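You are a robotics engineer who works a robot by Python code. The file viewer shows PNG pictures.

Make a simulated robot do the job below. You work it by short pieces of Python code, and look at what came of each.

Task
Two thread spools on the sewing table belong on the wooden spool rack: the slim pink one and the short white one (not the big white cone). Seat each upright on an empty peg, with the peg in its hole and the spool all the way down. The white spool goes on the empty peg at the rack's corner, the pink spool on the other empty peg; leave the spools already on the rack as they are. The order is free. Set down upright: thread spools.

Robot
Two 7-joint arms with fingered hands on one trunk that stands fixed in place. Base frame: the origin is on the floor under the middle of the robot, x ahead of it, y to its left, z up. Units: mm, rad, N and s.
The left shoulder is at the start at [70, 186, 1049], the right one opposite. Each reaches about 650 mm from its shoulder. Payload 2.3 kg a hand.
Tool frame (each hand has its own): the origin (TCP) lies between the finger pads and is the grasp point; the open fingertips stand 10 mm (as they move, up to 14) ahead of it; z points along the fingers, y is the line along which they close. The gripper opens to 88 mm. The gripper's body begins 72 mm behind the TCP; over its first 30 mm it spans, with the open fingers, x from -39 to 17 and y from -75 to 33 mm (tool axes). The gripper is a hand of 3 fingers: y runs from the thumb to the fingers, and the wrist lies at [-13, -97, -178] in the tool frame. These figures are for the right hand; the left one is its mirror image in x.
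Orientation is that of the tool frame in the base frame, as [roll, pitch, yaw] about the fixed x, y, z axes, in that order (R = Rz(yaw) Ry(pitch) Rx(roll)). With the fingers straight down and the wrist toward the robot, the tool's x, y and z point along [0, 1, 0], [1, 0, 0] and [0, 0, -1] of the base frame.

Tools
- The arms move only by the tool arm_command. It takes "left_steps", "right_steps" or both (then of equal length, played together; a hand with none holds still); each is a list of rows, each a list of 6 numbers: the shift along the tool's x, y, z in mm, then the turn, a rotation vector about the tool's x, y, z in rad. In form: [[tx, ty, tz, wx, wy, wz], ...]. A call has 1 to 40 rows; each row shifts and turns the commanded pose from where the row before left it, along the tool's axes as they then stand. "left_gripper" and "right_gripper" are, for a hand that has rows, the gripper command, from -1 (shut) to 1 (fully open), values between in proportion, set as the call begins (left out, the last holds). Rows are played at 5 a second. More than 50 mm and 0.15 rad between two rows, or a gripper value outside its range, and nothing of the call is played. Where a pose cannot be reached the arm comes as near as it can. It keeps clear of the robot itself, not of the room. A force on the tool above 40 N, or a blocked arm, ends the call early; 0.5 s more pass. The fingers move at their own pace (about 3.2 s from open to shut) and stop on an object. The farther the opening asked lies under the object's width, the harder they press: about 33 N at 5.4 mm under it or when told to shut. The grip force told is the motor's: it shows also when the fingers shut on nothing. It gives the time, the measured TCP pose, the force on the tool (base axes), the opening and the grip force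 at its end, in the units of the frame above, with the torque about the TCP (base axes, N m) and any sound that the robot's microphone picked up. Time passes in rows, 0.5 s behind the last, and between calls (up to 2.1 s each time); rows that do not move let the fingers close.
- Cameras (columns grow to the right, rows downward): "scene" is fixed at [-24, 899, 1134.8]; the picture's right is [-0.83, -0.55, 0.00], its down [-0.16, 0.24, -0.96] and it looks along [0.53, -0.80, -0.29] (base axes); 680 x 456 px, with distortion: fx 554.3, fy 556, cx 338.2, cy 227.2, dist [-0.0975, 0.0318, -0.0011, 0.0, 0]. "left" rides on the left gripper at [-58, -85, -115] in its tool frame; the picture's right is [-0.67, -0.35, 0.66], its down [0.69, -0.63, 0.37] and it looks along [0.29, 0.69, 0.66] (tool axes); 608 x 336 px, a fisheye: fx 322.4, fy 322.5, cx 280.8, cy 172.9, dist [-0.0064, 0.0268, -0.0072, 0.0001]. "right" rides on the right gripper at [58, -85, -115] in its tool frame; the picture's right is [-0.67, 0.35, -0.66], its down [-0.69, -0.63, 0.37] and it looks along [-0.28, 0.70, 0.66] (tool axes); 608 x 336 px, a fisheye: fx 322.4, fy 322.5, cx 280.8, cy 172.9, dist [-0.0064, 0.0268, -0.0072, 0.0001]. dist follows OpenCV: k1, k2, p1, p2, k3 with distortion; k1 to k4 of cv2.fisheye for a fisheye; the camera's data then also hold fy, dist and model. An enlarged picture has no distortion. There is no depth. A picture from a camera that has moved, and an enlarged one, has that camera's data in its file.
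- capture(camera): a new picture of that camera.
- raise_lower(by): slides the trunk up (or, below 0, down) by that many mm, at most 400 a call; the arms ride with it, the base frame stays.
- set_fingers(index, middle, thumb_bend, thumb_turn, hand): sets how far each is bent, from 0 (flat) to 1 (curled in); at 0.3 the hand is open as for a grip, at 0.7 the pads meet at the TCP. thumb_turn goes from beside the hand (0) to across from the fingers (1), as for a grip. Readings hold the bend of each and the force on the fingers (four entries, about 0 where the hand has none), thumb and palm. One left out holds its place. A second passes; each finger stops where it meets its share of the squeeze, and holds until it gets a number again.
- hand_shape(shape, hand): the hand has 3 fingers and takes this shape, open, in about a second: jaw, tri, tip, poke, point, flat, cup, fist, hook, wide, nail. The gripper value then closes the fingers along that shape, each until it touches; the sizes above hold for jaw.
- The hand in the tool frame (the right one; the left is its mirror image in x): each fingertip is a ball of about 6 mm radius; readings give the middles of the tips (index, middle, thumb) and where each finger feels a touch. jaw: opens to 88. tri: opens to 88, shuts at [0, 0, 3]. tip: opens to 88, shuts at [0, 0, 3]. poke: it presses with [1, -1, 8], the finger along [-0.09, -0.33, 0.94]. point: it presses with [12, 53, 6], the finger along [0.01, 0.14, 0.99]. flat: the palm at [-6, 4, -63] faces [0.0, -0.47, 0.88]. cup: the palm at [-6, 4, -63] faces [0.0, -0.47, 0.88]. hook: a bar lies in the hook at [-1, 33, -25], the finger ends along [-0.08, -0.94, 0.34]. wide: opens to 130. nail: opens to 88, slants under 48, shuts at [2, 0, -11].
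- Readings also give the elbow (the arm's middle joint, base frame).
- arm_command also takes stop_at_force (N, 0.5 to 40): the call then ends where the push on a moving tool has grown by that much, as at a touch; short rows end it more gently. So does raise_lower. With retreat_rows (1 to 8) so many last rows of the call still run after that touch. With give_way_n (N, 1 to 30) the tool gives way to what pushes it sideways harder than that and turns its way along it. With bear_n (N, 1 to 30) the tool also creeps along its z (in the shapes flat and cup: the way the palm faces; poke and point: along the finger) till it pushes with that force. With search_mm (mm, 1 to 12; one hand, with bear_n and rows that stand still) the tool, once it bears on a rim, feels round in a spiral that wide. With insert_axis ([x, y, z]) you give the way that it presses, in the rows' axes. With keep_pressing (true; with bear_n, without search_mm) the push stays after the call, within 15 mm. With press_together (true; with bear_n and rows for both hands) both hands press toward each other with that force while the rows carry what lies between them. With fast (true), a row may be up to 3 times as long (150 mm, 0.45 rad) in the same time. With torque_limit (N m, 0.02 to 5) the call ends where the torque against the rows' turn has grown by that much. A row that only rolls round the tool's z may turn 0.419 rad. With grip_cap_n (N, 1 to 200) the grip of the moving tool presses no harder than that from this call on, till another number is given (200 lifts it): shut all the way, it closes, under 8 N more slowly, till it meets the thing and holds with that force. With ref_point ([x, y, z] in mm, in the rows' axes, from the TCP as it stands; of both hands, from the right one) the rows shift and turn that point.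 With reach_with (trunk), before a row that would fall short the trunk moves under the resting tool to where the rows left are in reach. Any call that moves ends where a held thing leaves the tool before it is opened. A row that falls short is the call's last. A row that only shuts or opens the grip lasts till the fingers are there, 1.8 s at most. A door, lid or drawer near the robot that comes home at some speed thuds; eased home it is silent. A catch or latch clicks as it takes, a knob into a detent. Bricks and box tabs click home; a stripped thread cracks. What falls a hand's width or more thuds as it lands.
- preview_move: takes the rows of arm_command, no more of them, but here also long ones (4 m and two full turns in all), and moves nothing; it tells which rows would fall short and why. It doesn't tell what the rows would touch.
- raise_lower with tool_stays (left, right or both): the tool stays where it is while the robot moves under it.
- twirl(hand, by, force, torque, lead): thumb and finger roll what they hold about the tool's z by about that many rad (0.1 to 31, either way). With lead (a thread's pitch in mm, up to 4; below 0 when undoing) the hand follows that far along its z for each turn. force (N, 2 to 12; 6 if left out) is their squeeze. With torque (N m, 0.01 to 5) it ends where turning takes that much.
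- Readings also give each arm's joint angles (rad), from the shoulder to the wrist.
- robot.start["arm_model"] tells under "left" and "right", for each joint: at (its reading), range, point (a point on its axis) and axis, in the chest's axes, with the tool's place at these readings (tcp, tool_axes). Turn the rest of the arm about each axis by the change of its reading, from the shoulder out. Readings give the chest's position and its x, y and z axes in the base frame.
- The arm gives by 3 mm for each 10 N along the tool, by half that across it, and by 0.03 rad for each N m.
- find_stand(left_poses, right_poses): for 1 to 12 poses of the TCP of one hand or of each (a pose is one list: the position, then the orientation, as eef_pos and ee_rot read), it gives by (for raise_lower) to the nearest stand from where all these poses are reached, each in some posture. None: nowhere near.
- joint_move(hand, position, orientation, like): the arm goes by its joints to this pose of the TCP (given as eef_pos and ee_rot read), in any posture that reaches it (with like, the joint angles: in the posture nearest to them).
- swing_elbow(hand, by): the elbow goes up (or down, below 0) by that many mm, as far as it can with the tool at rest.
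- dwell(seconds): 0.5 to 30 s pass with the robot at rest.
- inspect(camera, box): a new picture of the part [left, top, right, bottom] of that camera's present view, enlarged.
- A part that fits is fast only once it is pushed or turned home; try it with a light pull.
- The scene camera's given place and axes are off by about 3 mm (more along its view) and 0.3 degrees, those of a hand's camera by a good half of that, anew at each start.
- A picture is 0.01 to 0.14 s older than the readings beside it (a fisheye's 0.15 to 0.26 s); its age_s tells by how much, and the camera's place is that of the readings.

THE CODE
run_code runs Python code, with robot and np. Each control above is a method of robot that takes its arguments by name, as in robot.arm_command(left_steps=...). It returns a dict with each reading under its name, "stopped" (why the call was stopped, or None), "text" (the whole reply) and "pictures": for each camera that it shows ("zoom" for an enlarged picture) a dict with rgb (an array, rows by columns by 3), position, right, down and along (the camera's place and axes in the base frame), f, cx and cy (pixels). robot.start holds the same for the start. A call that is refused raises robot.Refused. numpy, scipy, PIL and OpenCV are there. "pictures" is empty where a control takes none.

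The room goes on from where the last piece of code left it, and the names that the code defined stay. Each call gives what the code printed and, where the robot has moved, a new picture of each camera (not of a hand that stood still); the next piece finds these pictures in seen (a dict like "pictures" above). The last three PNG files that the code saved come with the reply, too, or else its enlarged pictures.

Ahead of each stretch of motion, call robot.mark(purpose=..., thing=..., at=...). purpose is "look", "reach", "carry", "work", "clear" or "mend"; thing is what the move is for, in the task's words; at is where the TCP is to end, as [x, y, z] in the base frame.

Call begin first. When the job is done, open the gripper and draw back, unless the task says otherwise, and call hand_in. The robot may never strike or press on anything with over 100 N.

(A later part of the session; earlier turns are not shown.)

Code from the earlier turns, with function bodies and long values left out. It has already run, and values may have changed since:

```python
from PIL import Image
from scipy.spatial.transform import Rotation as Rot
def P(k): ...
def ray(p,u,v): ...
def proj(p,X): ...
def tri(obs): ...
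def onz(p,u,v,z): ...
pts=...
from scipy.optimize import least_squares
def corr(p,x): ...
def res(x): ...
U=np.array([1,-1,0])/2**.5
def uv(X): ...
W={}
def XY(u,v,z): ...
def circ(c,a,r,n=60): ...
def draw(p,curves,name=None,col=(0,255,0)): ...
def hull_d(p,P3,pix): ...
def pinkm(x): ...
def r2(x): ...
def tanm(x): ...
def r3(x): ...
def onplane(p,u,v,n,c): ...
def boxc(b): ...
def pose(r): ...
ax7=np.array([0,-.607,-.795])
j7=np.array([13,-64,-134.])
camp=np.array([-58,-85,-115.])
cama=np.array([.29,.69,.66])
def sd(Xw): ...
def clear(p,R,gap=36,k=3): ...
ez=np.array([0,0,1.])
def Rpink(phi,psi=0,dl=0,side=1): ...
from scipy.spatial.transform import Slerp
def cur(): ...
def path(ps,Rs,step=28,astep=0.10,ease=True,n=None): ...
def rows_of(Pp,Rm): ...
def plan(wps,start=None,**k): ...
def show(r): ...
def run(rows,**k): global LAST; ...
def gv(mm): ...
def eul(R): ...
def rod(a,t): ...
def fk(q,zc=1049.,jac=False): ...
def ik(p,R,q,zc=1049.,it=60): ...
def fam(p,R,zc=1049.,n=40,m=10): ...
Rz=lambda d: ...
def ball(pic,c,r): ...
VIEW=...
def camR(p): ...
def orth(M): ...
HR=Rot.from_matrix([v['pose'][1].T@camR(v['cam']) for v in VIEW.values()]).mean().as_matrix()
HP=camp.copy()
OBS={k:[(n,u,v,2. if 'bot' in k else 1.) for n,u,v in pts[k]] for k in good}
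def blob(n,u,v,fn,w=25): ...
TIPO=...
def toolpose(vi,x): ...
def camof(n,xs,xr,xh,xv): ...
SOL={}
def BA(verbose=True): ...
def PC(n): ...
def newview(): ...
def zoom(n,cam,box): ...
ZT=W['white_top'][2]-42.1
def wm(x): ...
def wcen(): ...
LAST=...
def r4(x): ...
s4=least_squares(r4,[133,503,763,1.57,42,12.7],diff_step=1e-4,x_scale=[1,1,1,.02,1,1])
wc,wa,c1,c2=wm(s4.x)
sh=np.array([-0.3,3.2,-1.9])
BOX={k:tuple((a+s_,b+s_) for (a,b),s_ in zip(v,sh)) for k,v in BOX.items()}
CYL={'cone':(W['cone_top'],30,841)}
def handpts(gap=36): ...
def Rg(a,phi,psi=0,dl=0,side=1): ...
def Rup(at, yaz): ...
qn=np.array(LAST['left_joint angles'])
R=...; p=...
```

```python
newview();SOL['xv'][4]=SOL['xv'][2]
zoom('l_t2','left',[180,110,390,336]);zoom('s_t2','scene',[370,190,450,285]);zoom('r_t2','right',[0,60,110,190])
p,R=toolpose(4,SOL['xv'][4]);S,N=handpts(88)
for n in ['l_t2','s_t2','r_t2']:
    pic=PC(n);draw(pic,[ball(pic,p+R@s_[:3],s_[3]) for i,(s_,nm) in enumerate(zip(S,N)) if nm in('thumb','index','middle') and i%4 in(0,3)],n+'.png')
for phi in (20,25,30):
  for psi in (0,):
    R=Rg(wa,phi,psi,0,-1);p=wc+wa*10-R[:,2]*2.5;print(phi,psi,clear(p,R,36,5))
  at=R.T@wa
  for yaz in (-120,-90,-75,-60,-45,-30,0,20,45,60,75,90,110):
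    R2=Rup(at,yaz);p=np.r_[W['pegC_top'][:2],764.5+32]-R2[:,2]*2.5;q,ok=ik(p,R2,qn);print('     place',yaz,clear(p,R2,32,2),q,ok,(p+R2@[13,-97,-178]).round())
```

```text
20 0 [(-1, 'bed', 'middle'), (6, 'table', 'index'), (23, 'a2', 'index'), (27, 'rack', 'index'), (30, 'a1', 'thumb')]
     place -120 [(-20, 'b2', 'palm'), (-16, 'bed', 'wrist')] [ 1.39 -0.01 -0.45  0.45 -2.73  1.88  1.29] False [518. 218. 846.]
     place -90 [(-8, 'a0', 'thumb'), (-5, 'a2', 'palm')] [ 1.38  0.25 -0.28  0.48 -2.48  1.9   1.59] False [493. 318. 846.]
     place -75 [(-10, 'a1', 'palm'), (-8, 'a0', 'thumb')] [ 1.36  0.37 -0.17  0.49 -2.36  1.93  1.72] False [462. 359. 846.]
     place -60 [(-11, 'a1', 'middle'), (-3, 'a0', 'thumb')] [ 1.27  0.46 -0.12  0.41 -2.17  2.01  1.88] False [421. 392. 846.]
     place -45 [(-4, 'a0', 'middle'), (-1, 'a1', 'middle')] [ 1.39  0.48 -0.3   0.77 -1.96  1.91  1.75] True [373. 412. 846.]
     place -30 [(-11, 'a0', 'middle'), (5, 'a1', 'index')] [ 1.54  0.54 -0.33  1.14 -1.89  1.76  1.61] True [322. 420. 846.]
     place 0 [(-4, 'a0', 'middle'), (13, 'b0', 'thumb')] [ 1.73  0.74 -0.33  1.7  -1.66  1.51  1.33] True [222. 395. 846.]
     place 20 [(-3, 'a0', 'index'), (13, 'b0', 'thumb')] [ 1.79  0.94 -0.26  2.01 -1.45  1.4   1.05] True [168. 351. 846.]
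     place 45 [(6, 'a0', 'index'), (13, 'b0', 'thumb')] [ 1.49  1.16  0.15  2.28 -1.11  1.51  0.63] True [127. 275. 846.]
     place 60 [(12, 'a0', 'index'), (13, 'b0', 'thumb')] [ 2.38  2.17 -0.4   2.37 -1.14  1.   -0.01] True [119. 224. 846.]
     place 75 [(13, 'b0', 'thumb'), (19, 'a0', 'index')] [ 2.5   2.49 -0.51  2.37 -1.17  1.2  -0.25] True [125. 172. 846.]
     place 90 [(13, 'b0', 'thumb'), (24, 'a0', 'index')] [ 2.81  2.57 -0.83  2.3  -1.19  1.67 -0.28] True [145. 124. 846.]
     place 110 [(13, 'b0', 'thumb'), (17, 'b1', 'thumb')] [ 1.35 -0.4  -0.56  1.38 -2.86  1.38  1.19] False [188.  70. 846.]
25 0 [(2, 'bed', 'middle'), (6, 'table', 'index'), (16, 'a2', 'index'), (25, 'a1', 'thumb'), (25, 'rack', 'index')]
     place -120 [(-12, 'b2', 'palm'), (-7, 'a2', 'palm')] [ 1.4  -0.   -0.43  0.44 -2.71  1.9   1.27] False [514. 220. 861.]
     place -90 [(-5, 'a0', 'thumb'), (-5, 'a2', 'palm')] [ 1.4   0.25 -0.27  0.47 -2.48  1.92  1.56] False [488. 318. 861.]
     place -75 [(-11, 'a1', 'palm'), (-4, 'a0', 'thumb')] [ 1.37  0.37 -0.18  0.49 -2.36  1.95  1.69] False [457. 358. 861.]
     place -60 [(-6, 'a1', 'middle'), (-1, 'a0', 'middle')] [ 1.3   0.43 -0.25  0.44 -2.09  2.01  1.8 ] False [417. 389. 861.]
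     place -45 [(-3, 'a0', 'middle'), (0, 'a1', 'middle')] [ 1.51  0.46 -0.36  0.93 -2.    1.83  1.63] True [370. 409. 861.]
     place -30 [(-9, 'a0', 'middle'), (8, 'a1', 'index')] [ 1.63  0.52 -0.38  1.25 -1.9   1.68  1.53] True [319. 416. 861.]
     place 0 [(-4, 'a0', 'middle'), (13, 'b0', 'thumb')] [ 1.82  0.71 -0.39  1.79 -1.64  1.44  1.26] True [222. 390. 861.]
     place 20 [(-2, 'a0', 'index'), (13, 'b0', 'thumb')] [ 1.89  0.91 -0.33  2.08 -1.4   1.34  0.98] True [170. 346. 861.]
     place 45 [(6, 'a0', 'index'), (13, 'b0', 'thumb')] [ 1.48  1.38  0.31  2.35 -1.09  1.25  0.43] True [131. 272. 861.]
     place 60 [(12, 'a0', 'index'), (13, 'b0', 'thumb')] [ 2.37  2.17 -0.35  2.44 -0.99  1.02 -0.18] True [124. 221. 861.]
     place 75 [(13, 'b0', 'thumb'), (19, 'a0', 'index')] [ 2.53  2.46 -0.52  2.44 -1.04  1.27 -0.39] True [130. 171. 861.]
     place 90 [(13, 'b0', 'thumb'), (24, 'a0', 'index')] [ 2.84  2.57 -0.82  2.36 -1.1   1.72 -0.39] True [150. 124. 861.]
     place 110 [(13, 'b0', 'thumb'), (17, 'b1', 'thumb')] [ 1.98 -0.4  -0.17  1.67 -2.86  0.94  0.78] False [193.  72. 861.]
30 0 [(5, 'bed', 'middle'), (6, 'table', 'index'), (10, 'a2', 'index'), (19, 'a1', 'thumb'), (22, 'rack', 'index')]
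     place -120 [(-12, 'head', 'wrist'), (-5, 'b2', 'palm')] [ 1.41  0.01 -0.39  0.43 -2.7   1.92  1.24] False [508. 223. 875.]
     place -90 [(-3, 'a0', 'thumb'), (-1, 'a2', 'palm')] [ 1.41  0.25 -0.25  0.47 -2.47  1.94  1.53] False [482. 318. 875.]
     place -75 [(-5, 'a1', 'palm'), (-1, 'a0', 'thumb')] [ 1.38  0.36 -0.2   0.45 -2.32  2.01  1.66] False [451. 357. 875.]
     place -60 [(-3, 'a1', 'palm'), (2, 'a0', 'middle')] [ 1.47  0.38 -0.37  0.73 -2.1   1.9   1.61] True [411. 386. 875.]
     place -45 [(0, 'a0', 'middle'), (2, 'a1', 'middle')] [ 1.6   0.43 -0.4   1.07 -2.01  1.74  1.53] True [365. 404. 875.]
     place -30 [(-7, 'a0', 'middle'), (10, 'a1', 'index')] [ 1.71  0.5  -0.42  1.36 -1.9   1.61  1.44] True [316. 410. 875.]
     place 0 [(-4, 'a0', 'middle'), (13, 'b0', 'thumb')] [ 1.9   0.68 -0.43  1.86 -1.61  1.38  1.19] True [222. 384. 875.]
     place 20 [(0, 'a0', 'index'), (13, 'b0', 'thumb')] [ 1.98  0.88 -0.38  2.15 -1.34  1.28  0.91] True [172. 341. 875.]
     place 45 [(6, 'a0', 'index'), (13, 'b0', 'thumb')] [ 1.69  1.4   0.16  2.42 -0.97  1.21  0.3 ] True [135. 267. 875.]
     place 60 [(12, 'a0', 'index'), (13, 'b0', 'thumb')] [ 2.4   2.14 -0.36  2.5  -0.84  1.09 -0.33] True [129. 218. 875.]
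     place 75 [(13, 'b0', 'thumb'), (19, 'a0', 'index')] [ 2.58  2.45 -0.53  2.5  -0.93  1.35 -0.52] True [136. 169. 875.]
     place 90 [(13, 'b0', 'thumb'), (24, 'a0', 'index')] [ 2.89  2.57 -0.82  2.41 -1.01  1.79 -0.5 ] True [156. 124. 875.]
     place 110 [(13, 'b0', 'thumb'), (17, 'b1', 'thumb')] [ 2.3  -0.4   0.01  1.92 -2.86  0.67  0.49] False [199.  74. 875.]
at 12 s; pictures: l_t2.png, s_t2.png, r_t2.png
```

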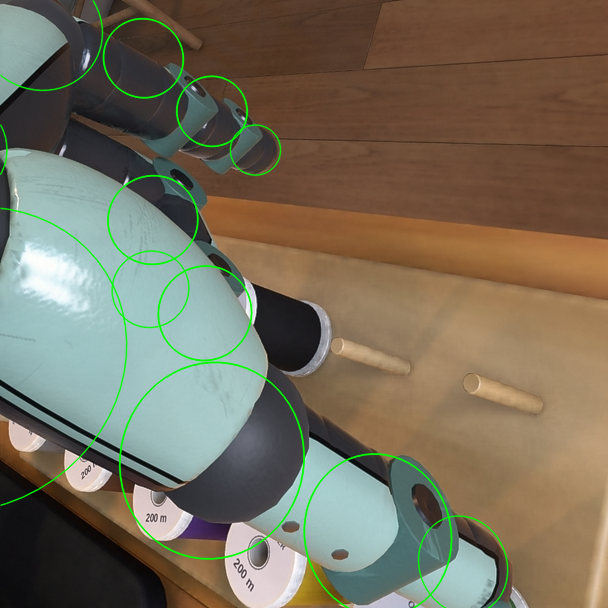

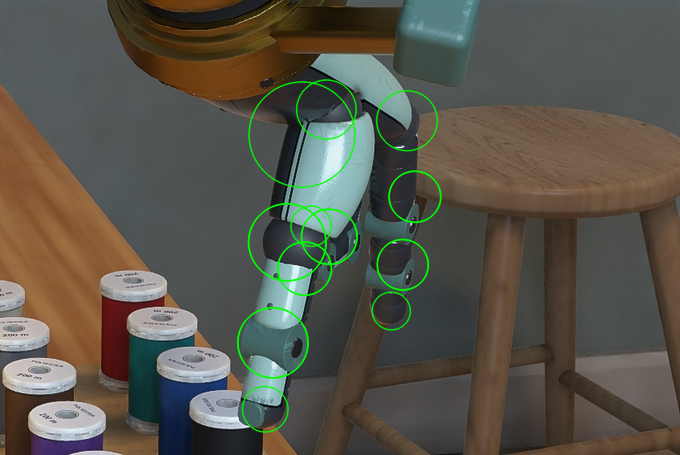

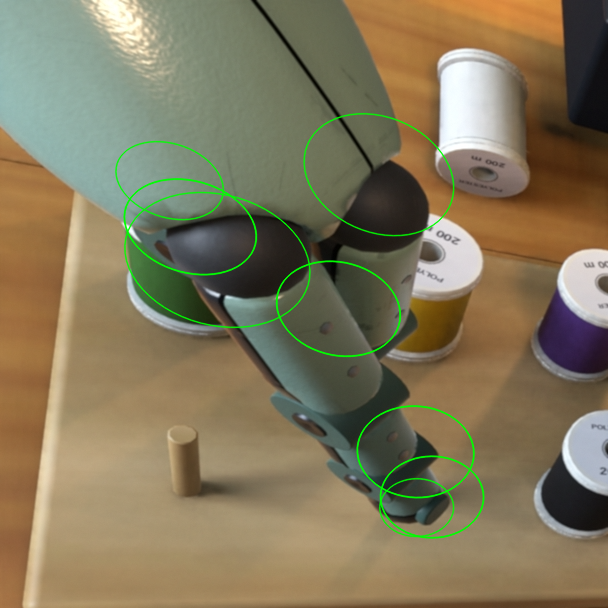

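```python
p,R=toolpose(4,SOL['xv'][4])
for k,o in dict(ipip=[('l_t2',194,85),('s_t2',412,226),('r_t2',308,424)],idip=[('l_t2',240,116),('s_t2',409,277),('r_t2',357,484)],mpip=[('l_t2',182,180),('s_t2',357,238)],mdip=[('l_t2',224,271),('s_t2',327,270)],
   imcp=[('r_t2',237,268),('s_t2',397,130),('l_t2',60,62)],tip=[('l_t2',426,505),('s_t2',297,349)],tmcp=[('l_t2',228,443),('s_t2',293,243)]).items():
    X,e=tri([(PC(n),u,v) for n,u,v in o]);print(k,(X-p)@R,e)
X=onplane(PC('r_t2'),383,212,R[:,2],p@R[:,2]-62);print('mmcp',(X-p)@R)
```

```text
ipip [-11.13  35.69 -31.54] [0.82 0.6  0.48]
idip [ -7.98  43.22 -12.11] [0.49 0.46 0.22]
mpip [  1.79  23.36 -28.32] [0.5 0.5]
mdip [  3.36   2.99 -23.75] [0.28 0.28]
imcp [ -9.31  22.61 -63.61] [0.36 1.05 0.94]
tip [ -8.26 -47.17 -16.78] [0.18 0.18]
tmcp [ -2.14 -37.81 -44.7 ] [0.35 0.35]
mmcp [ 12.53  25.17 -62.  ]
at 12 s; pictures: none, as the robot has not moved
```

```python
def handpts(gap=36):
    h=gap/2+6;S=[];N=[]
    def add(n,p,r): S.append([*p,r]);N.append(n)
    def seg(n,a,b,ra,rb,k=5):
        for t in np.linspace(0,1,k): add(n,np.array(a)*(1-t)+np.array(b)*t,ra*(1-t)+rb*t)
    k=(h-6)/44
    ti=(0,-14-33*k,-17);tm=(-1,-24-14*k,-45)
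    seg('thumb',(0,-h,2),ti,6.5,9.5);seg('thumb',ti,tm,9,9.5);seg('thumb',tm,(-2,-30,-75),10,14)
    d=(-2,18+25*k,-7-5*k);pp=(-4,26+10*k,-29-2*k)
    seg('index',(0,h,3),d,6,7.5);seg('index',d,pp,7.5,8);seg('index',pp,(-9.5,22.5,-63.5),8,9)
    seg('middle',(12.5,25,-62),(9.5,23,-28),9,8.5);seg('middle',(9.5,23,-28),(9,3,-23.5),8.5,7.5);seg('middle',(9,3,-23.5),(7,-3,-39),7.5,6)
    for x in (-7,10,26): seg('palm',(x*.7,15,-72),(x,-40,-102),11,15,6)
    for s_,r in [(-35,26),(-28,34),(-18,34),(-8,34)]:
        for q in circ(j7+ax7*s_,ax7,r,25): add('cuff',q,0)
    seg('wrist',j7,j7+ax7*55,29,31,5)
    add('cam',camp-12*cama,20);seg('cam',camp-10*cama,j7-ax7*18,8,8,6)
    return np.array(S),N
for phi in (28,32,36):
  R=Rg(wa,phi,0,0,-1);p=wc+wa*11-R[:,2]*2.5;print(phi,clear(p,R,36,5))
  at=R.T@wa
  for yaz in (0,10,20,30,40):
    R2=Rup(at,yaz);p=np.r_[W['pegC_top'][:2],764.5+31]-R2[:,2]*2.5;q,ok=ik(p+[0,0,55],R2,qn);print('     place',yaz,clear(p,R2,32,2),q,ok)
R1=Rg(wa,32,0,0,-1);g1=wc+wa*11-R1[:,2]*2.5
pre=g1-R1[:,2]*30+[0,0,4]
Pp,Rm=plan([(g1-R1[:,2]*65+[0,0,30]-U*12,R1),(pre,R1)],step=16,astep=.11)
for i,(a,b) in enumerate(zip(Pp,Rm)): print(i,uv(a).round(),clear(a,b,max(37,88-5*i),2))
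rows=rows_of(Pp,Rm);print(np.linalg.norm(np.array(rows)[:,3:],axis=1).max(),robot.preview_move(left_steps=rows)['text'])
```

```text
28 [(4, 'bed', 'middle'), (6, 'table', 'index'), (16, 'a2', 'index'), (21, 'a1', 'thumb'), (25, 'rack', 'index')]
     place 0 [(-6, 'a0', 'middle'), (13, 'b0', 'thumb')] [ 2.12  0.6  -0.62  2.   -1.66  1.44  1.28] True
     place 10 [(0, 'a0', 'index'), (13, 'b0', 'thumb')] [ 2.19  0.66 -0.63  2.16 -1.54  1.38  1.17] True
     place 20 [(2, 'a0', 'index'), (13, 'b0', 'thumb')] [ 2.24  0.74 -0.63  2.31 -1.38  1.35  1.02] True
     place 30 [(5, 'a0', 'index'), (13, 'b0', 'thumb')] [ 2.3   0.86 -0.61  2.44 -1.22  1.32  0.84] True
     place 40 [(9, 'a0', 'index'), (13, 'b0', 'thumb')] [ 2.33  1.03 -0.55  2.51 -1.03  1.33  0.61] False
32 [(6, 'bed', 'index'), (6, 'table', 'index'), (11, 'a2', 'index'), (16, 'a1', 'thumb'), (24, 'rack', 'index')]
     place 0 [(-5, 'a0', 'middle'), (13, 'b0', 'thumb')] [ 2.18  0.56 -0.64  2.05 -1.64  1.39  1.24] True
     place 10 [(1, 'a0', 'middle'), (13, 'b0', 'thumb')] [ 2.24  0.62 -0.66  2.2  -1.5   1.33  1.13] True
     place 20 [(3, 'a0', 'index'), (13, 'b0', 'thumb')] [ 2.3   0.7  -0.65  2.35 -1.34  1.29  0.99] True
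     place 30 [(6, 'a0', 'index'), (13, 'b0', 'thumb')] [ 2.35  0.81 -0.63  2.49 -1.15  1.28  0.8 ] True
     place 40 [(9, 'a0', 'index'), (13, 'b0', 'thumb')] [ 2.38  0.96 -0.57  2.51 -0.95  1.31  0.58] False
36 [(6, 'bed', 'index'), (6, 'table', 'index'), (7, 'a2', 'index'), (11, 'a1', 'thumb'), (22, 'a0', 'thumb')]
     place 0 [(-4, 'a0', 'middle'), (13, 'b0', 'thumb')] [ 2.22  0.52 -0.66  2.1  -1.62  1.34  1.2 ] True
     place 10 [(2, 'a0', 'middle'), (13, 'b0', 'thumb')] [ 2.29  0.58 -0.67  2.25 -1.47  1.28  1.09] True
     place 20 [(4, 'a0', 'index'), (13, 'b0', 'thumb')] [ 2.35  0.65 -0.67  2.4  -1.29  1.24  0.95] True
     place 30 [(6, 'a0', 'index'), (13, 'b0', 'thumb')] [ 2.4   0.76 -0.64  2.51 -1.08  1.24  0.76] False
     place 40 [(8, 'a0', 'index'), (13, 'b0', 'thumb')] [ 2.43  0.89 -0.57  2.51 -0.85  1.29  0.55] False
0 [ 68. 377. 859.] [(55, 'a0', 'thumb'), (61, 'b1', 'index')]
1 [ 72. 386. 859.] [(52, 'a0', 'thumb'), (55, 'b1', 'index')]
2 [ 77. 396. 859.] [(49, 'a0', 'thumb'), (51, 'b1', 'index')]
3 [ 83. 407. 859.] [(46, 'a0', 'thumb'), (48, 'b2', 'index')]
4 [ 89. 419. 858.] [(45, 'a0', 'thumb'), (47, 'a1', 'index')]
5 [ 96. 431. 857.] [(42, 'a1', 'index'), (44, 'a0', 'thumb')]
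6 [102. 443. 856.] [(40, 'a1', 'index'), (40, 'a2', 'index')]
7 [108. 454. 855.] [(39, 'a2', 'index'), (41, 'a1', 'index')]
8 [113. 464. 854.] [(40, 'a2', 'index'), (44, 'a1', 'index')]
9 [118. 472. 852.] [(42, 'a2', 'index'), (45, 'bed', 'index')]
10 [122. 479. 849.] [(37, 'bed', 'index'), (45, 'a2', 'index')]
11 [126. 484. 841.] [(29, 'bed', 'index'), (42, 'a2', 'index')]
12 [128. 489. 829.] [(23, 'bed', 'index'), (35, 'a2', 'index')]
13 [131. 492. 816.] [(20, 'bed', 'index'), (29, 'a2', 'index')]
14 [132. 494. 804.] [(17, 'bed', 'index'), (24, 'a2', 'index')]
15 [133. 496. 795.] [(16, 'bed', 'index'), (19, 'a2', 'index')]
0.10766716489980456 every row is in reach
left fingertips at the last pose, as now bent (base frame): [[480.0, 223.0, 792.0], [432.0, 249.0, 830.0], [410.0, 293.0, 793.0]]
at 12 s; pictures: scene
```

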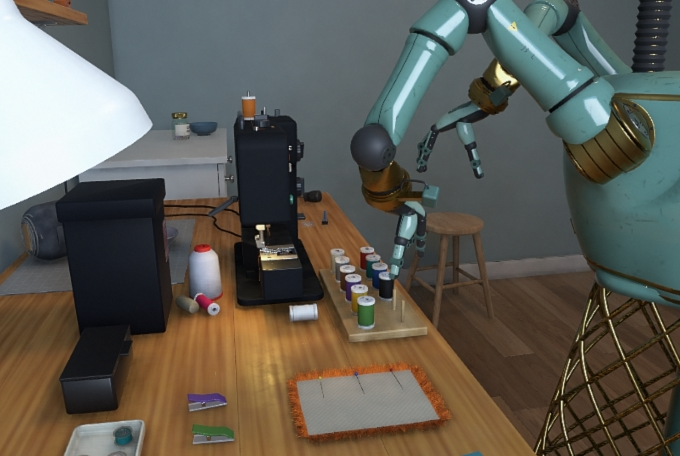

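```python
robot.mark(purpose='mend',thing='short white spool',at=[float(a) for a in g1])
run(rows,left_gripper=gv(36),grip_cap_n=200);print(pre,eul(R1))
vi=newview();SOL['xv'][vi]=np.zeros(6)
def zat(n,cam,X,w,h=None):
    h=h or w
    if cam=='scene': pic=corr(robot.start['pictures']['scene'],SOL['xs'])
    elif cam=='right': pic=corr(robot.start['pictures']['right'],SOL['xr'])
    else:
        pic=dict(robot.start['pictures']['left']);p,R=cur();C=R@HR
        pic.update(position=p+R@(HP+SOL['xh'][:3]),right=C[:,0],down=C[:,1],along=C[:,2])
    u,v=proj(pic,X)[0];H_,W_=pic['rgb'].shape[:2]
    u=np.clip(u,w/2,W_-w/2);v=np.clip(v,h/2,H_-h/2)
    return zoom(n,cam,[u-w/2,v-h/2,u+w/2,v+h/2])
```

```text
stopped: None t 15.6
   left_eef_pos [444.9, 256.2, 793.4]
   left_ee_rot [3.141, -0.562, 0.778]
   left_force [0.1, -0.6, 0.0]
   left_wrist_torque [-0.04, 0.0, 0.01]
   left_finger_gap 36.6
   left_grip_force 0.0
   left_bend [0.54, 0.93, 0.53, 1.0]
   left_finger forces [0.0, 0.1, 0.0, 0.1, 0.1, 0.0]
   left_fingertips [[0.3, 23.1, 2.6], [7.0, -3.1, -40.4], [0.0, -25.0, 1.7]]
   left_joint angles [2.128, 0.026, -0.34, 2.023, -0.637, 0.853, -0.407]
   left_elbow [274.1, 198.8, 1151.3]
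   chest position [5.3, 2.8, 1048.9]
[444.61 256.24 794.58] [3.141592653589793, -0.5585053606381853, 0.7767522174293799]
at 16 s; pictures: scene, left
```

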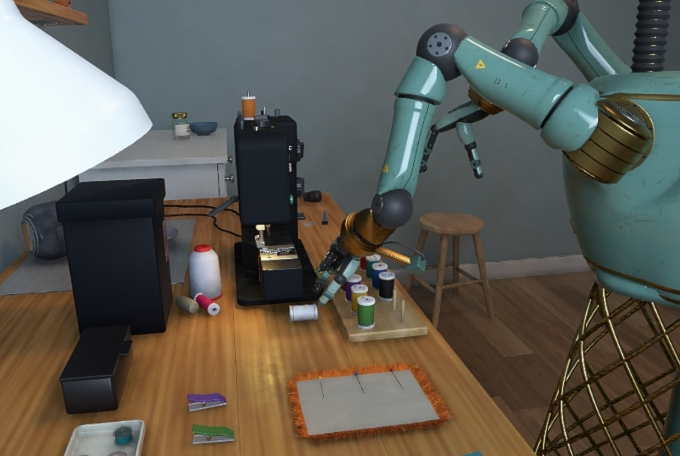

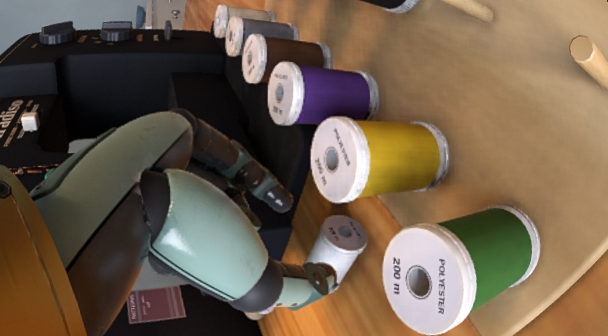

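```python
p,R=cur();mid=(p+wc+wa*20)/2
zat('l_w6','left',mid,150);zat('s_w6','scene',mid,90,64);zat('l_w6b','left',W['yellow'],150)
c,a,c1,c2=wm(s4.x)
for n in ['l_w6','s_w6','l_w6b']:
    pic=PC(n);draw(pic,[c1,c2,circ(wc,wa,3.1),circ(W['yellow'],ez,3.1),circ(W['purple'],ez,3.1)]+[ball(pic,p+R@LAST['left_fingertips'][i],6) for i in (0,2)],n+'.png')
    print(n,proj(pic,[wc,W['yellow'],W['purple'],W['green']]),proj(pic,p+np.array(LAST['left_fingertips'])@R.T))
```

```text
l_w6 [[ 396.83  231.52]
 [ 338.63  -35.3 ]
 [ 153.56 -276.97]
 [ 701.76  437.1 ]] [[163.61 113.37]
 [-59.94 202.23]
 [307.6  400.72]]
s_w6 [[379.26 293.72]
 [684.4  123.64]
 [639.49  49.8 ]
 [734.34 205.39]] [[381.54 132.85]
 [476.04   2.3 ]
 [418.59 216.63]]
l_w6b [[349.51 588.59]
 [288.77 310.08]
 [ 95.58  57.82]
 [667.81 803.18]] [[ 106.08  465.27]
 [-127.27  558.02]
 [ 256.37  765.2 ]]
at 16 s; pictures: l_w6.png, s_w6.png, l_w6b.png
```

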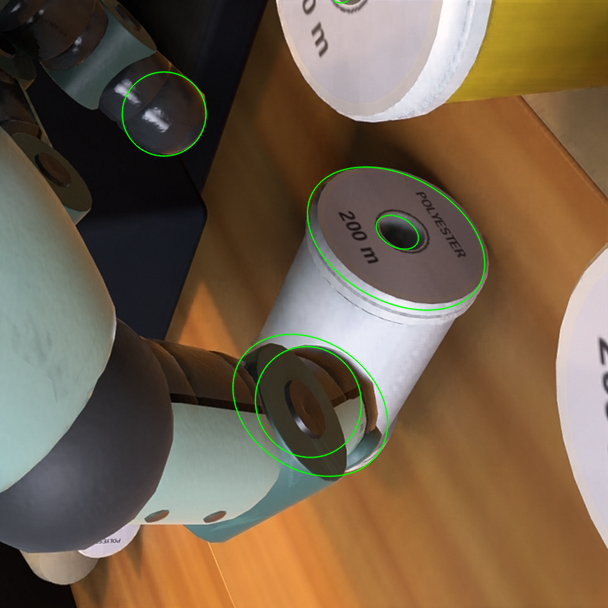

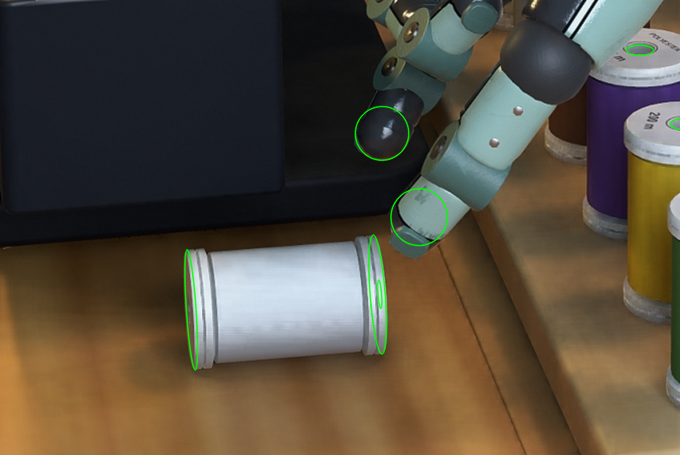

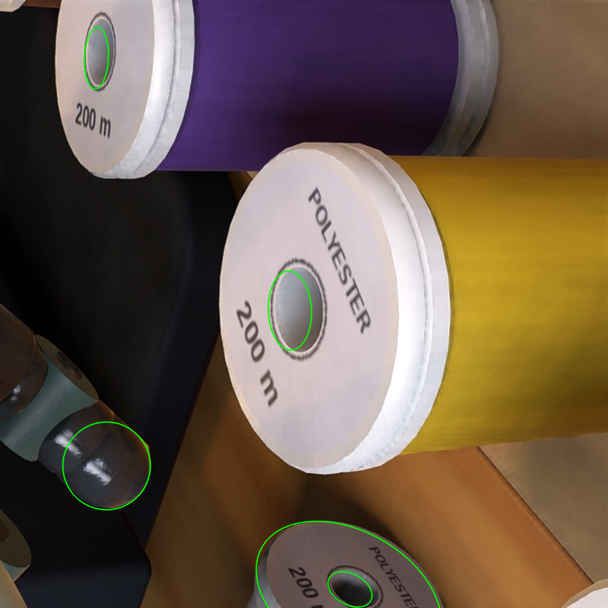

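```python
OBS['wl']=[('l_w6',402,230,1.5),('r_w5',442,402,1.5)];OBS['yellow']+=[('l_w6b',297,309,2)];OBS['purple']+=[('l_w6b',99,52,2)]
TIPO+=[('l_w6',0,163,112,4),('s_w6',0,383,134,3)]
for k in (3,4): VIEW.pop(k,None)
BA(False);print(SOL['xv'],SOL['xh'],W['wl'],wc)
p,R=toolpose(vi,SOL['xv'][vi])
tgt=(W['wl']+wc)/2+wa*11;tgt[2]=W['white_top'][2]-42.1+12.8
d=(tgt-p)@R-[0,-0.5,2.3];print(d,tgt)
lat=np.array([d[0],d[1],0]);fr=[(.3,.25),(.4,.35),(.25,.25),(.05,.11),(0,.04)]
run([[*(lat*a+[0,0,d[2]*b]),0,0,0] for a,b in fr],stop_at_force=4)
vi=newview();SOL['xv'][vi]=np.zeros(6)
p,R=cur();print(tgt-R@[0,-.5,2.3])
zat('l_w7','left',tgt,120);zat('s_w7','scene',tgt,80,54)
for n in ['l_w7','s_w7']:
    pic=PC(n);draw(pic,[circ(W['wl'],wa,3.1)]+[ball(pic,p+R@LAST['left_fingertips'][i],6) for i in (0,2)],n+'.png')
    print(n,proj(pic,[W['wl']]),proj(pic,p+np.array(LAST['left_fingertips'])@R.T))
```

```text
{0: array([-1.01,  0.54, -0.45,  0.  , -0.  ,  0.  ]), 1: array([ 0.08, -0.87,  0.57, -0.  ,  0.  , -0.  ]), 2: array([-0.75, -1.51, -1.22, -0.  ,  0.  , -0.  ]), 5: array([0.12, 0.09, 0.16, 0.  , 0.  , 0.  ])} [ 0.82  1.77  1.63  0.   -0.    0.  ] [450.16 260.92 761.72] [449.05 260.6  763.02]
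[-1.55  0.68 32.8 ] [457.45 268.47 763.05]
stopped: None t 17.7
   left_eef_pos [457.0, 265.9, 765.6]
   left_ee_rot [3.141, -0.56, 0.774]
   left_force [-0.7, 0.2, 0.4]
   left_wrist_torque [-0.03, 0.0, 0.01]
   left_finger_gap 36.6
   left_grip_force 0.1
   left_bend [0.54, 0.93, 0.53, 1.0]
   left_finger forces [0.0, 0.1, 0.0, 0.1, 0.0, 0.0]
   left_fingertips [[0.3, 23.1, 2.6], [7.0, -3.1, -40.4], [0.0, -25.0, 1.7]]
   left_joint angles [1.997, 0.075, -0.335, 1.88, -0.642, 0.852, -0.403]
   left_elbow [289.1, 210.2, 1124.6]
   chest position [5.3, 2.8, 1048.9]
[456.93 267.26 765.  ]
l_w7 [[337.19 212.25]] [[207.5  113.79]
 [-82.77 229.56]
 [395.12 487.34]]
s_w7 [[397.65 234.96]] [[327.59 176.64]
 [434.25  28.88]
 [365.82 282.23]]
at 18 s; pictures: scene, left, l_w7.png, s_w7.png
```

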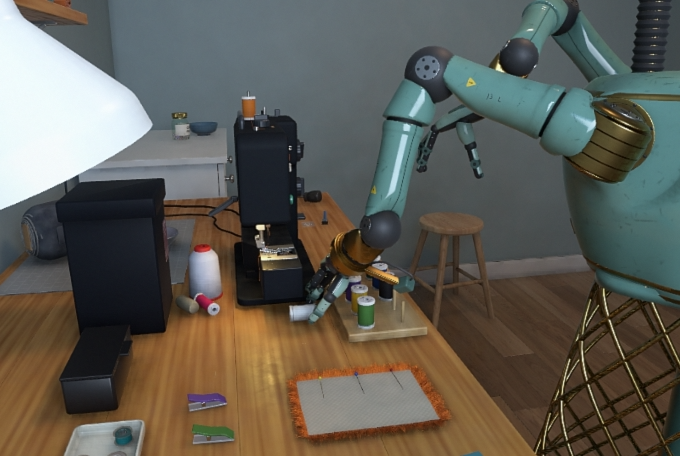

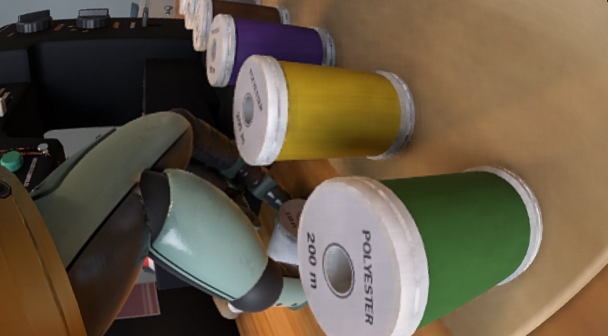

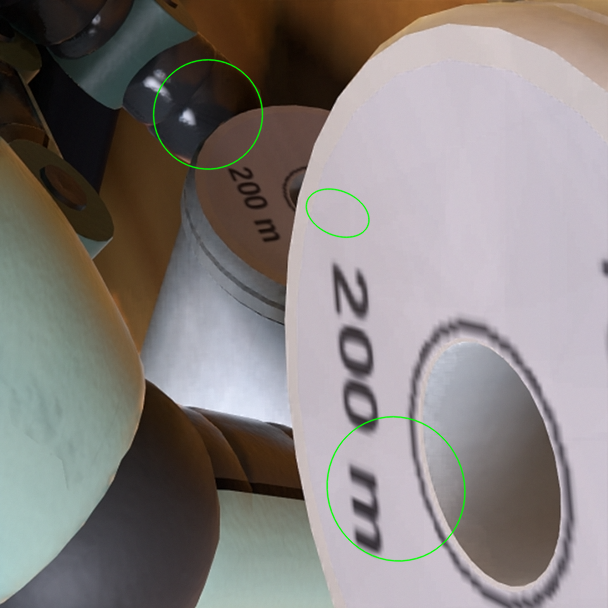

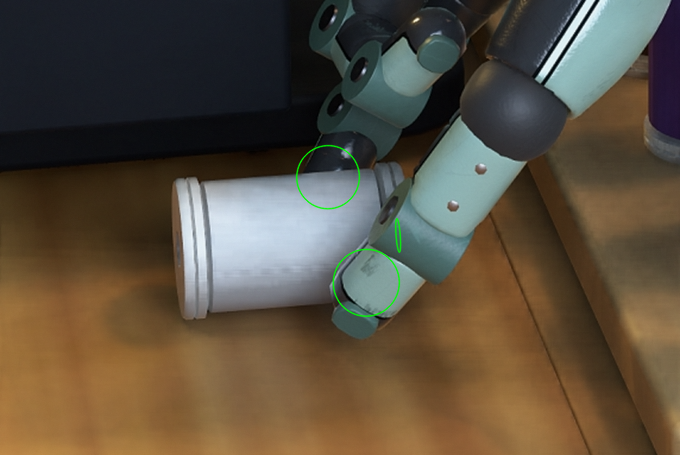

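```python
zoom('l_w7b','left',[195,20,315,140])
pic=PC('l_w7b');print(proj(pic,[W['yellow'],W['purple']]),proj(PC('l_w7'),W['green']))
print(proj(PC('s_w7'),wc+wa*42.3))
Image.fromarray(pic['rgb']).save('a.png');draw(PC('s_w7'),[c1,c2],'b.png')
```

```text
[[306.2  489.98]
 [131.99 193.2 ]] [[518.25 454.69]]
[[177.78 248.15]]
at 18 s; pictures: a.png, b.png
```

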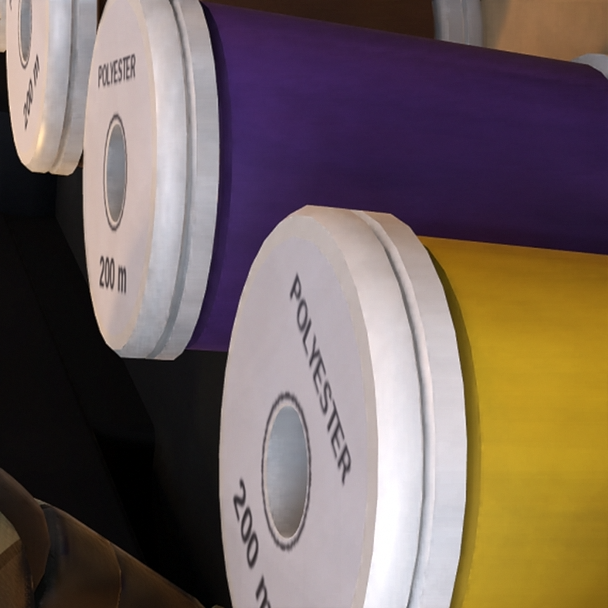

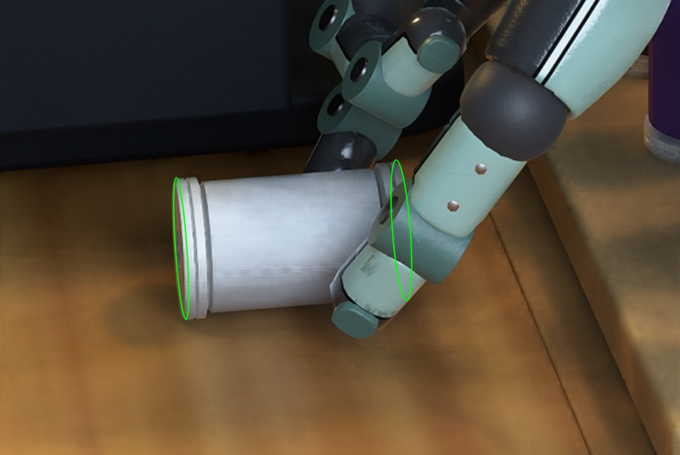

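```python
OBS['yellow']+=[('l_w7b',286,470,2)];OBS['purple']+=[('l_w7b',116,171,2)];OBS['green']+=[('l_w7',487,460,4)];OBS['wl']+=[('l_w7',319,196,5)]
BA(False);print({k:v*[1,1,1,1e3,1e3,1e3] for k,v in SOL['xv'].items()},SOL['xh'],W['wl'],W['white_top'],W['green'])
s4=least_squares(r4,s4.x,diff_step=1e-4,x_scale=[1,1,1,.02,1,1]);wc,wa,c1,c2=wm(s4.x);print(wc,wa)
p,R=toolpose(vi,SOL['xv'][vi])
for i in (0,2):
    t=p+R@LAST['left_fingertips'][i];print(t,uv(t-W['wl']),uv(t-wc))
```

```text
{0: array([-1.33,  0.43, -0.21, -0.23, -1.4 ,  0.6 ]), 1: array([-0.19, -1.04,  0.88, -4.16,  1.83, -2.68]), 2: array([-0.99, -1.57, -1.04, -0.8 , -0.22, -0.77]), 5: array([ 0.35, -0.32,  0.3 ,  2.17, -0.87,  0.57]), 6: array([ 0.49,  0.85, -1.08, -1.52, -0.88,  6.07])} [ 0.81  1.9   1.83  0.   -0.   -0.  ] [448.84 260.12 763.14] [394.58 396.41 792.58] [358.1  260.25 806.43]
[448.95 260.04 762.93] [0.72 0.7  0.  ]
[474.9  251.47 762.53] [24.55 12.31 -0.61] [24.41 12.28 -0.4 ]
[440.56 285.16 763.03] [-23.55  11.85  -0.11] [-23.69  11.82   0.1 ]
at 18 s; pictures: none, as the robot has not moved
```

```python
run([[0]*6],left_gripper=gv(18),grip_cap_n=5)
vi=newview();SOL['xv'][vi]=SOL['xv'][6]
zat('l_w8','left',tgt,120);zat('s_w8','scene',tgt,80,54)
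```

```text
stopped: None t 19.6
   left_eef_pos [457.2, 266.1, 765.7]
   left_ee_rot [-3.142, -0.562, 0.774]
   left_force [-0.5, 0.5, 1.9]
   left_wrist_torque [-0.02, 0.0, 0.02]
   left_finger_gap 22.2
   left_grip_force 4.9
   left_bend [0.59, 0.99, 0.6, 1.0]
   left_finger forces [4.1, 0.1, 0.0, 0.0, 4.3, 0.0]
   left_fingertips [[0.3, 16.9, 2.9], [7.3, -2.9, -46.9], [0.1, -17.5, 2.4]]
   left_joint angles [1.997, 0.075, -0.335, 1.876, -0.644, 0.85, -0.401]
   left_elbow [289.1, 210.2, 1124.6]
   chest position [4.9, 2.7, 1048.9]
   left_mean force [-0.1, 0.08, 0.36]
   left_touch [[0.0, 12.8, 3.1], None, [-1.8, -13.1, 3.0]]
   right_mean force [-0.1, -0.02, 0.03]
at 20 s; pictures: scene, left, 073_zoom.png, 074_zoom.png
```

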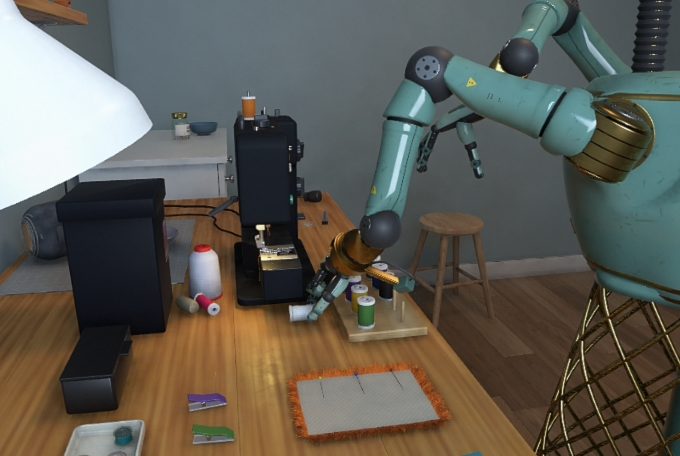

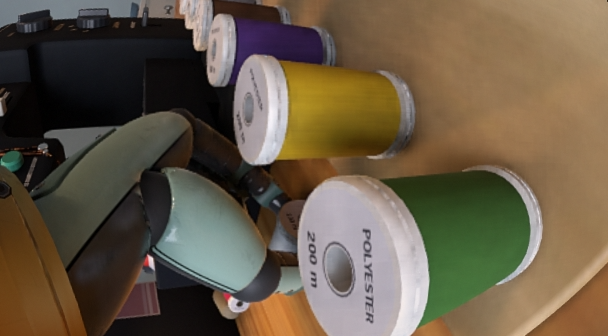

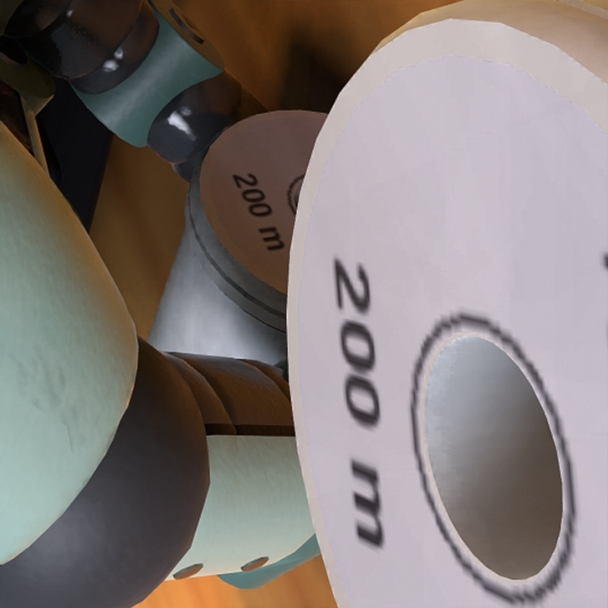

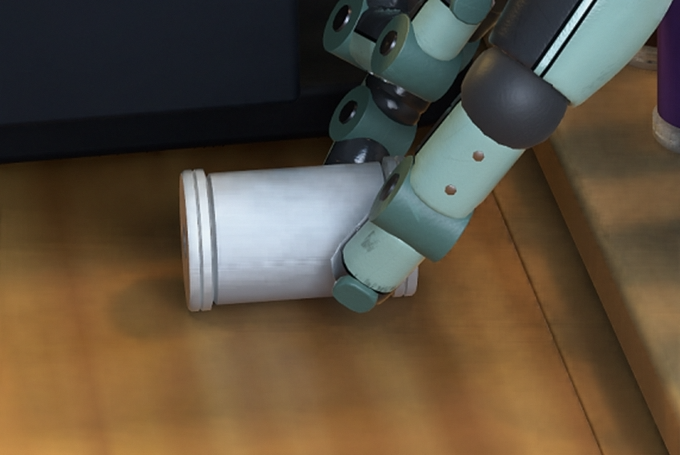

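```python
p,R=cur()
robot.mark(purpose='carry',thing='short white spool',at=[float(W['pegC_top'][0]),float(W['pegC_top'][1]),796.])
Pp,Rm=plan([(p+XY(-4,0,14),R),(p+XY(-28,4,32),R)],step=10)
print([clear(a,b,24,1) for a,b in zip(Pp,Rm)])
run(rows_of(Pp,Rm))
vi=newview();SOL['xv'][vi]=np.zeros(6)
p,R=cur();zat('l_w9','left',p+R@[0,0,2.3],120);zat('s_w9','scene',p,80,54)
print([(P(n)['f'],P(n)['cx'],P(n)['cy']) for n in ('l_w8','l_w9')])
```

```text
[[(5, 'bed', 'index')], [(3, 'bed', 'index')], [(3, 'bed', 'index')], [(5, 'bed', 'index')], [(9, 'bed', 'index')], [(14, 'bed', 'index')], [(19, 'bed', 'index')]]
stopped: None t 21.2
   left_eef_pos [438.9, 289.8, 797.1]
   left_ee_rot [-3.142, -0.562, 0.774]
   left_force [0.0, -0.6, -0.4]
   left_wrist_torque [-0.02, 0.01, 0.02]
   left_finger_gap 23.6
   left_grip_force 2.9
   left_bend [0.6, 0.97, 0.59, 1.0]
   left_finger forces [2.6, 0.1, 0.0, 0.0, 2.4, 0.1]
   left_fingertips [[0.3, 16.9, 2.9], [7.6, -1.2, -45.3], [-1.1, -17.2, 2.1]]
   left_joint angles [2.14, 0.136, -0.417, 1.99, -0.784, 0.867, -0.38]
   left_elbow [268.9, 225.6, 1154.0]
   chest position [5.0, 3.2, 1048.9]
   left_touch [[-1.3, 13.0, 3.2], None, [-2.5, -12.3, 3.6]]
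[(1513.8, 205.1, -19.1), (1523.9, 215.0, -5.6)]
at 21 s; pictures: scene, left, 077_zoom.png, 078_zoom.png
```

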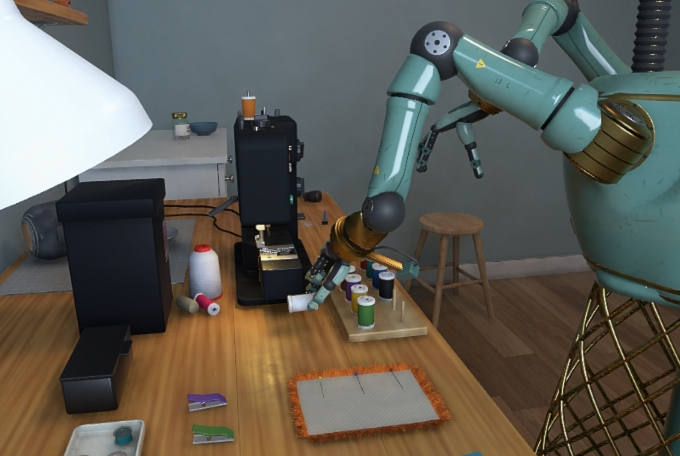

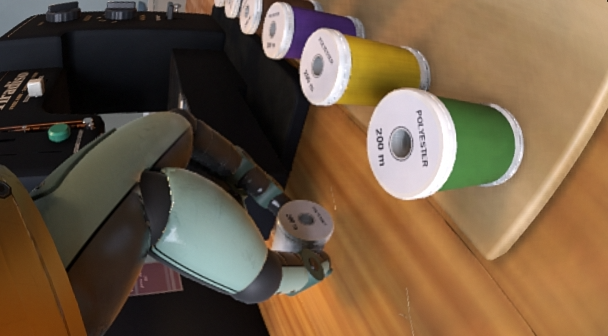

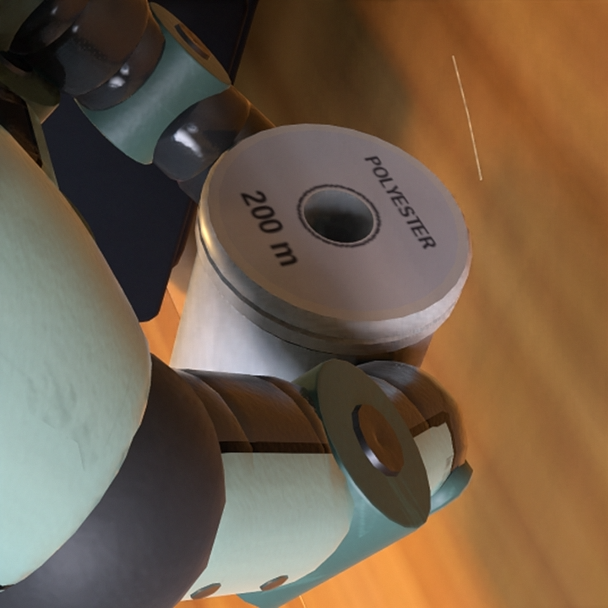

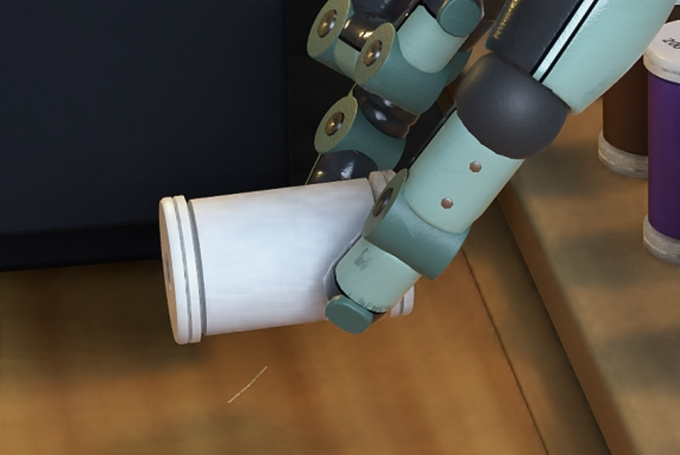

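```python
p,R=cur();pC=W['pegC_top']
at=np.array([np.cos(np.radians(40)),0,np.sin(np.radians(40))])
R2=Rup(at,18);hov=np.r_[pC[:2],842]-R2@[0,-.3,2.5]
sl=Slerp([0,1],Rot.from_matrix([R,R2]))
Pp,Rm=plan([(XY(60,505,835),sl(.4).as_matrix()),(XY(42,445,850),sl(.85).as_matrix()),(hov,R2)],step=18,astep=.11)
def spoolclear(p,R,at,L0=12,L=42,r=13):
    c=p+R@[0,0,2.5];a=R@at
    o=sd(np.vstack([circ(c+a*t,a,r,16) for t in (-L0,(L-2*L0)/2,L-L0)]+[[c+a*(L-L0)]]));return min((round(float(d.min())),n) for n,d in o.items())
for i,(a,b) in enumerate(zip(Pp,Rm)): print(i,uv(a).round(),clear(a,b,24,1),spoolclear(a,b,at),(a+b@[13,-97,-178]).round())
rows=rows_of(Pp,Rm);pv=robot.preview_move(left_steps=rows)['text'];print(np.linalg.norm(np.array(rows)[:,3:],axis=1).max(),pv)
if pv.startswith('every row') and min(clear(a,b,24,1)[0][0] for a,b in zip(Pp,Rm))>10:
    run(rows,left_gripper=gv(14),grip_cap_n=6);print(hov,eul(R2))
    vi=newview();SOL['xv'][vi]=np.zeros(6)
```

```text
0 [105. 515. 797.] [(20, 'bed', 'index')] (28, 'table') [311. 301. 955.]
1 [101. 516. 801.] [(24, 'bed', 'index')] (30, 'table') [310. 307. 959.]
2 [ 97. 516. 805.] [(28, 'bed', 'index')] (33, 'table') [308. 315. 964.]
3 [ 91. 517. 809.] [(32, 'bed', 'index')] (36, 'table') [306. 323. 969.]
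4 [ 86. 516. 814.] [(38, 'bed', 'index')] (39, 'table') [303. 333. 974.]
5 [ 80. 515. 819.] [(44, 'bed', 'index')] (43, 'table') [300. 342. 979.]
6 [ 74. 514. 824.] [(51, 'bed', 'index')] (46, 'table') [296. 352. 983.]
7 [ 68. 511. 829.] [(54, 'a0', 'thumb')] (47, 'a0') [291. 361. 987.]
8 [ 63. 508. 833.] [(52, 'a0', 'thumb')] (45, 'a0') [286. 369. 989.]
9 [ 58. 503. 836.] [(50, 'a0', 'thumb')] (44, 'a0') [280. 376. 990.]
10 [ 54. 497. 839.] [(47, 'a0', 'thumb')] (43, 'a0') [272. 382. 989.]
11 [ 51. 490. 842.] [(44, 'a0', 'thumb')] (42, 'a0') [264. 386. 989.]
12 [ 48. 482. 845.] [(41, 'a0', 'thumb')] (37, 'a0') [255. 389. 987.]
13 [ 45. 474. 847.] [(40, 'a0', 'thumb')] (33, 'a0') [245. 390. 984.]
14 [ 44. 465. 848.] [(39, 'a0', 'thumb')] (24, 'a0') [236. 390. 981.]
15 [ 42. 456. 850.] [(39, 'a0', 'thumb')] (16, 'a0') [226. 389. 976.]
16 [ 42. 447. 850.] [(39, 'a0', 'index')] (12, 'a0') [217. 387. 971.]
17 [ 43. 437. 850.] [(37, 'a0', 'index')] (10, 'a0') [209. 381. 967.]
18 [ 47. 425. 849.] [(35, 'a0', 'index')] (10, 'a0') [202. 372. 963.]
19 [ 52. 413. 848.] [(34, 'a0', 'index')] (10, 'a0') [196. 361. 959.]
20 [ 58. 401. 846.] [(33, 'a0', 'index')] (14, 'a0') [190. 349. 955.]
21 [ 63. 391. 845.] [(35, 'a0', 'index')] (14, 'b0') [185. 339. 951.]
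22 [ 68. 382. 844.] [(39, 'a0', 'index')] (14, 'b0') [181. 330. 948.]
0.10809576584762669 every row is in reach
left fingertips at the last pose, as now bent (base frame): [[336.0, 226.0, 841.0], [305.0, 259.0, 867.0], [303.0, 215.0, 843.0]]
stopped: None t 26.0
   left_eef_pos [318.7, 222.5, 843.5]
   left_ee_rot [-3.139, 0.872, 1.886]
   left_force [-0.4, -0.4, -0.9]
   left_wrist_torque [0.0, 0.01, 0.02]
   left_finger_gap 23.5
   left_grip_force 3.2
   left_bend [0.6, 0.97, 0.59, 1.0]
   left_finger forces [2.7, 0.0, 0.0, 0.0, 2.6, 0.1]
   left_fingertips [[0.3, 16.9, 2.9], [7.6, -1.2, -45.3], [0.3, -18.0, 2.4]]
   left_joint angles [2.525, 0.801, -0.648, 2.398, -1.286, 0.958, 0.817]
   left_elbow [171.2, 360.1, 1157.2]
   chest position [3.4, 4.3, 1047.3]
   left_touch [[-0.2, 13.3, 3.3], None, [-0.9, -13.1, 2.5]]
[318.24 222.33 843.61] [-3.1415926535897927, 0.8726646259971651, 1.8849555921538763]
at 26 s; pictures: scene, left
```

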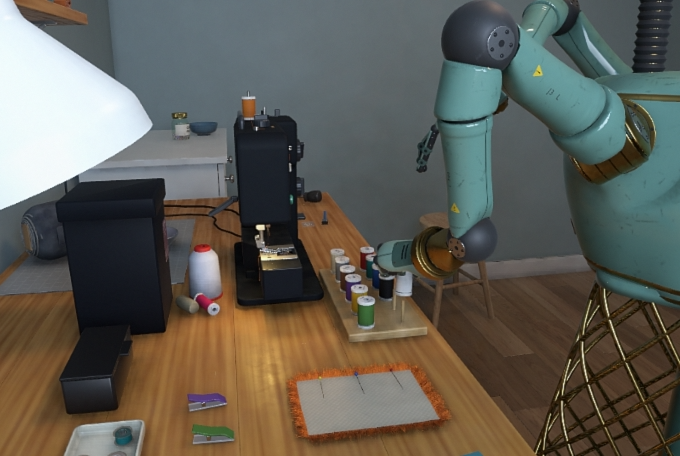

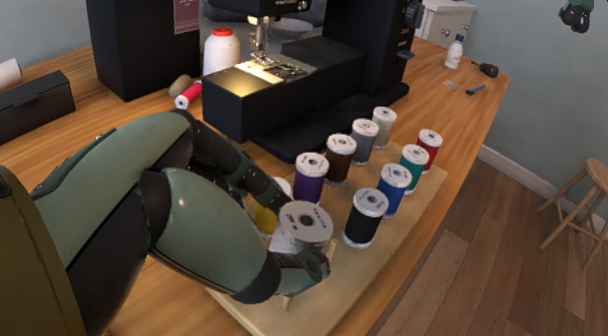

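```python
p,R=cur();c0=np.r_[pC[:2],818]
zat('l_w10','left',c0,130);zat('s_w10','scene',c0,84,58);zat('r_w10','right',c0,64)
for n in ['l_w10','s_w10','r_w10']:
    pic=PC(n);print(n,pic['f'],pic['cx'],pic['cy'],proj(pic,[pC,W['pegC_bot'],W['pegB_top'],np.r_[pC[:2],812],np.r_[pC[:2],854],W['black']]))
```

```text
l_w10 1336.8 246.5 -104.7 [[281.81 364.86]
 [255.78 486.47]
 [470.23 179.57]
 [293.75 306.96]
 [339.31  86.06]
 [629.     3.47]]
s_w10 4323.5 -168.4 -247.5 [[339.62 327.36]
 [334.78 490.53]
 [272.36 237.3 ]
 [341.84 260.  ]
 [348.75  50.96]
 [211.17 120.1 ]]
r_w10 1529.1 1821.8 485.2 [[224.56 378.61]
 [229.8  467.18]
 [619.29 401.39]
 [220.81 336.96]
 [207.03 183.9 ]
 [941.8  401.96]]
at 26 s; pictures: 083_zoom.png, 084_zoom.png, 085_zoom.png
```

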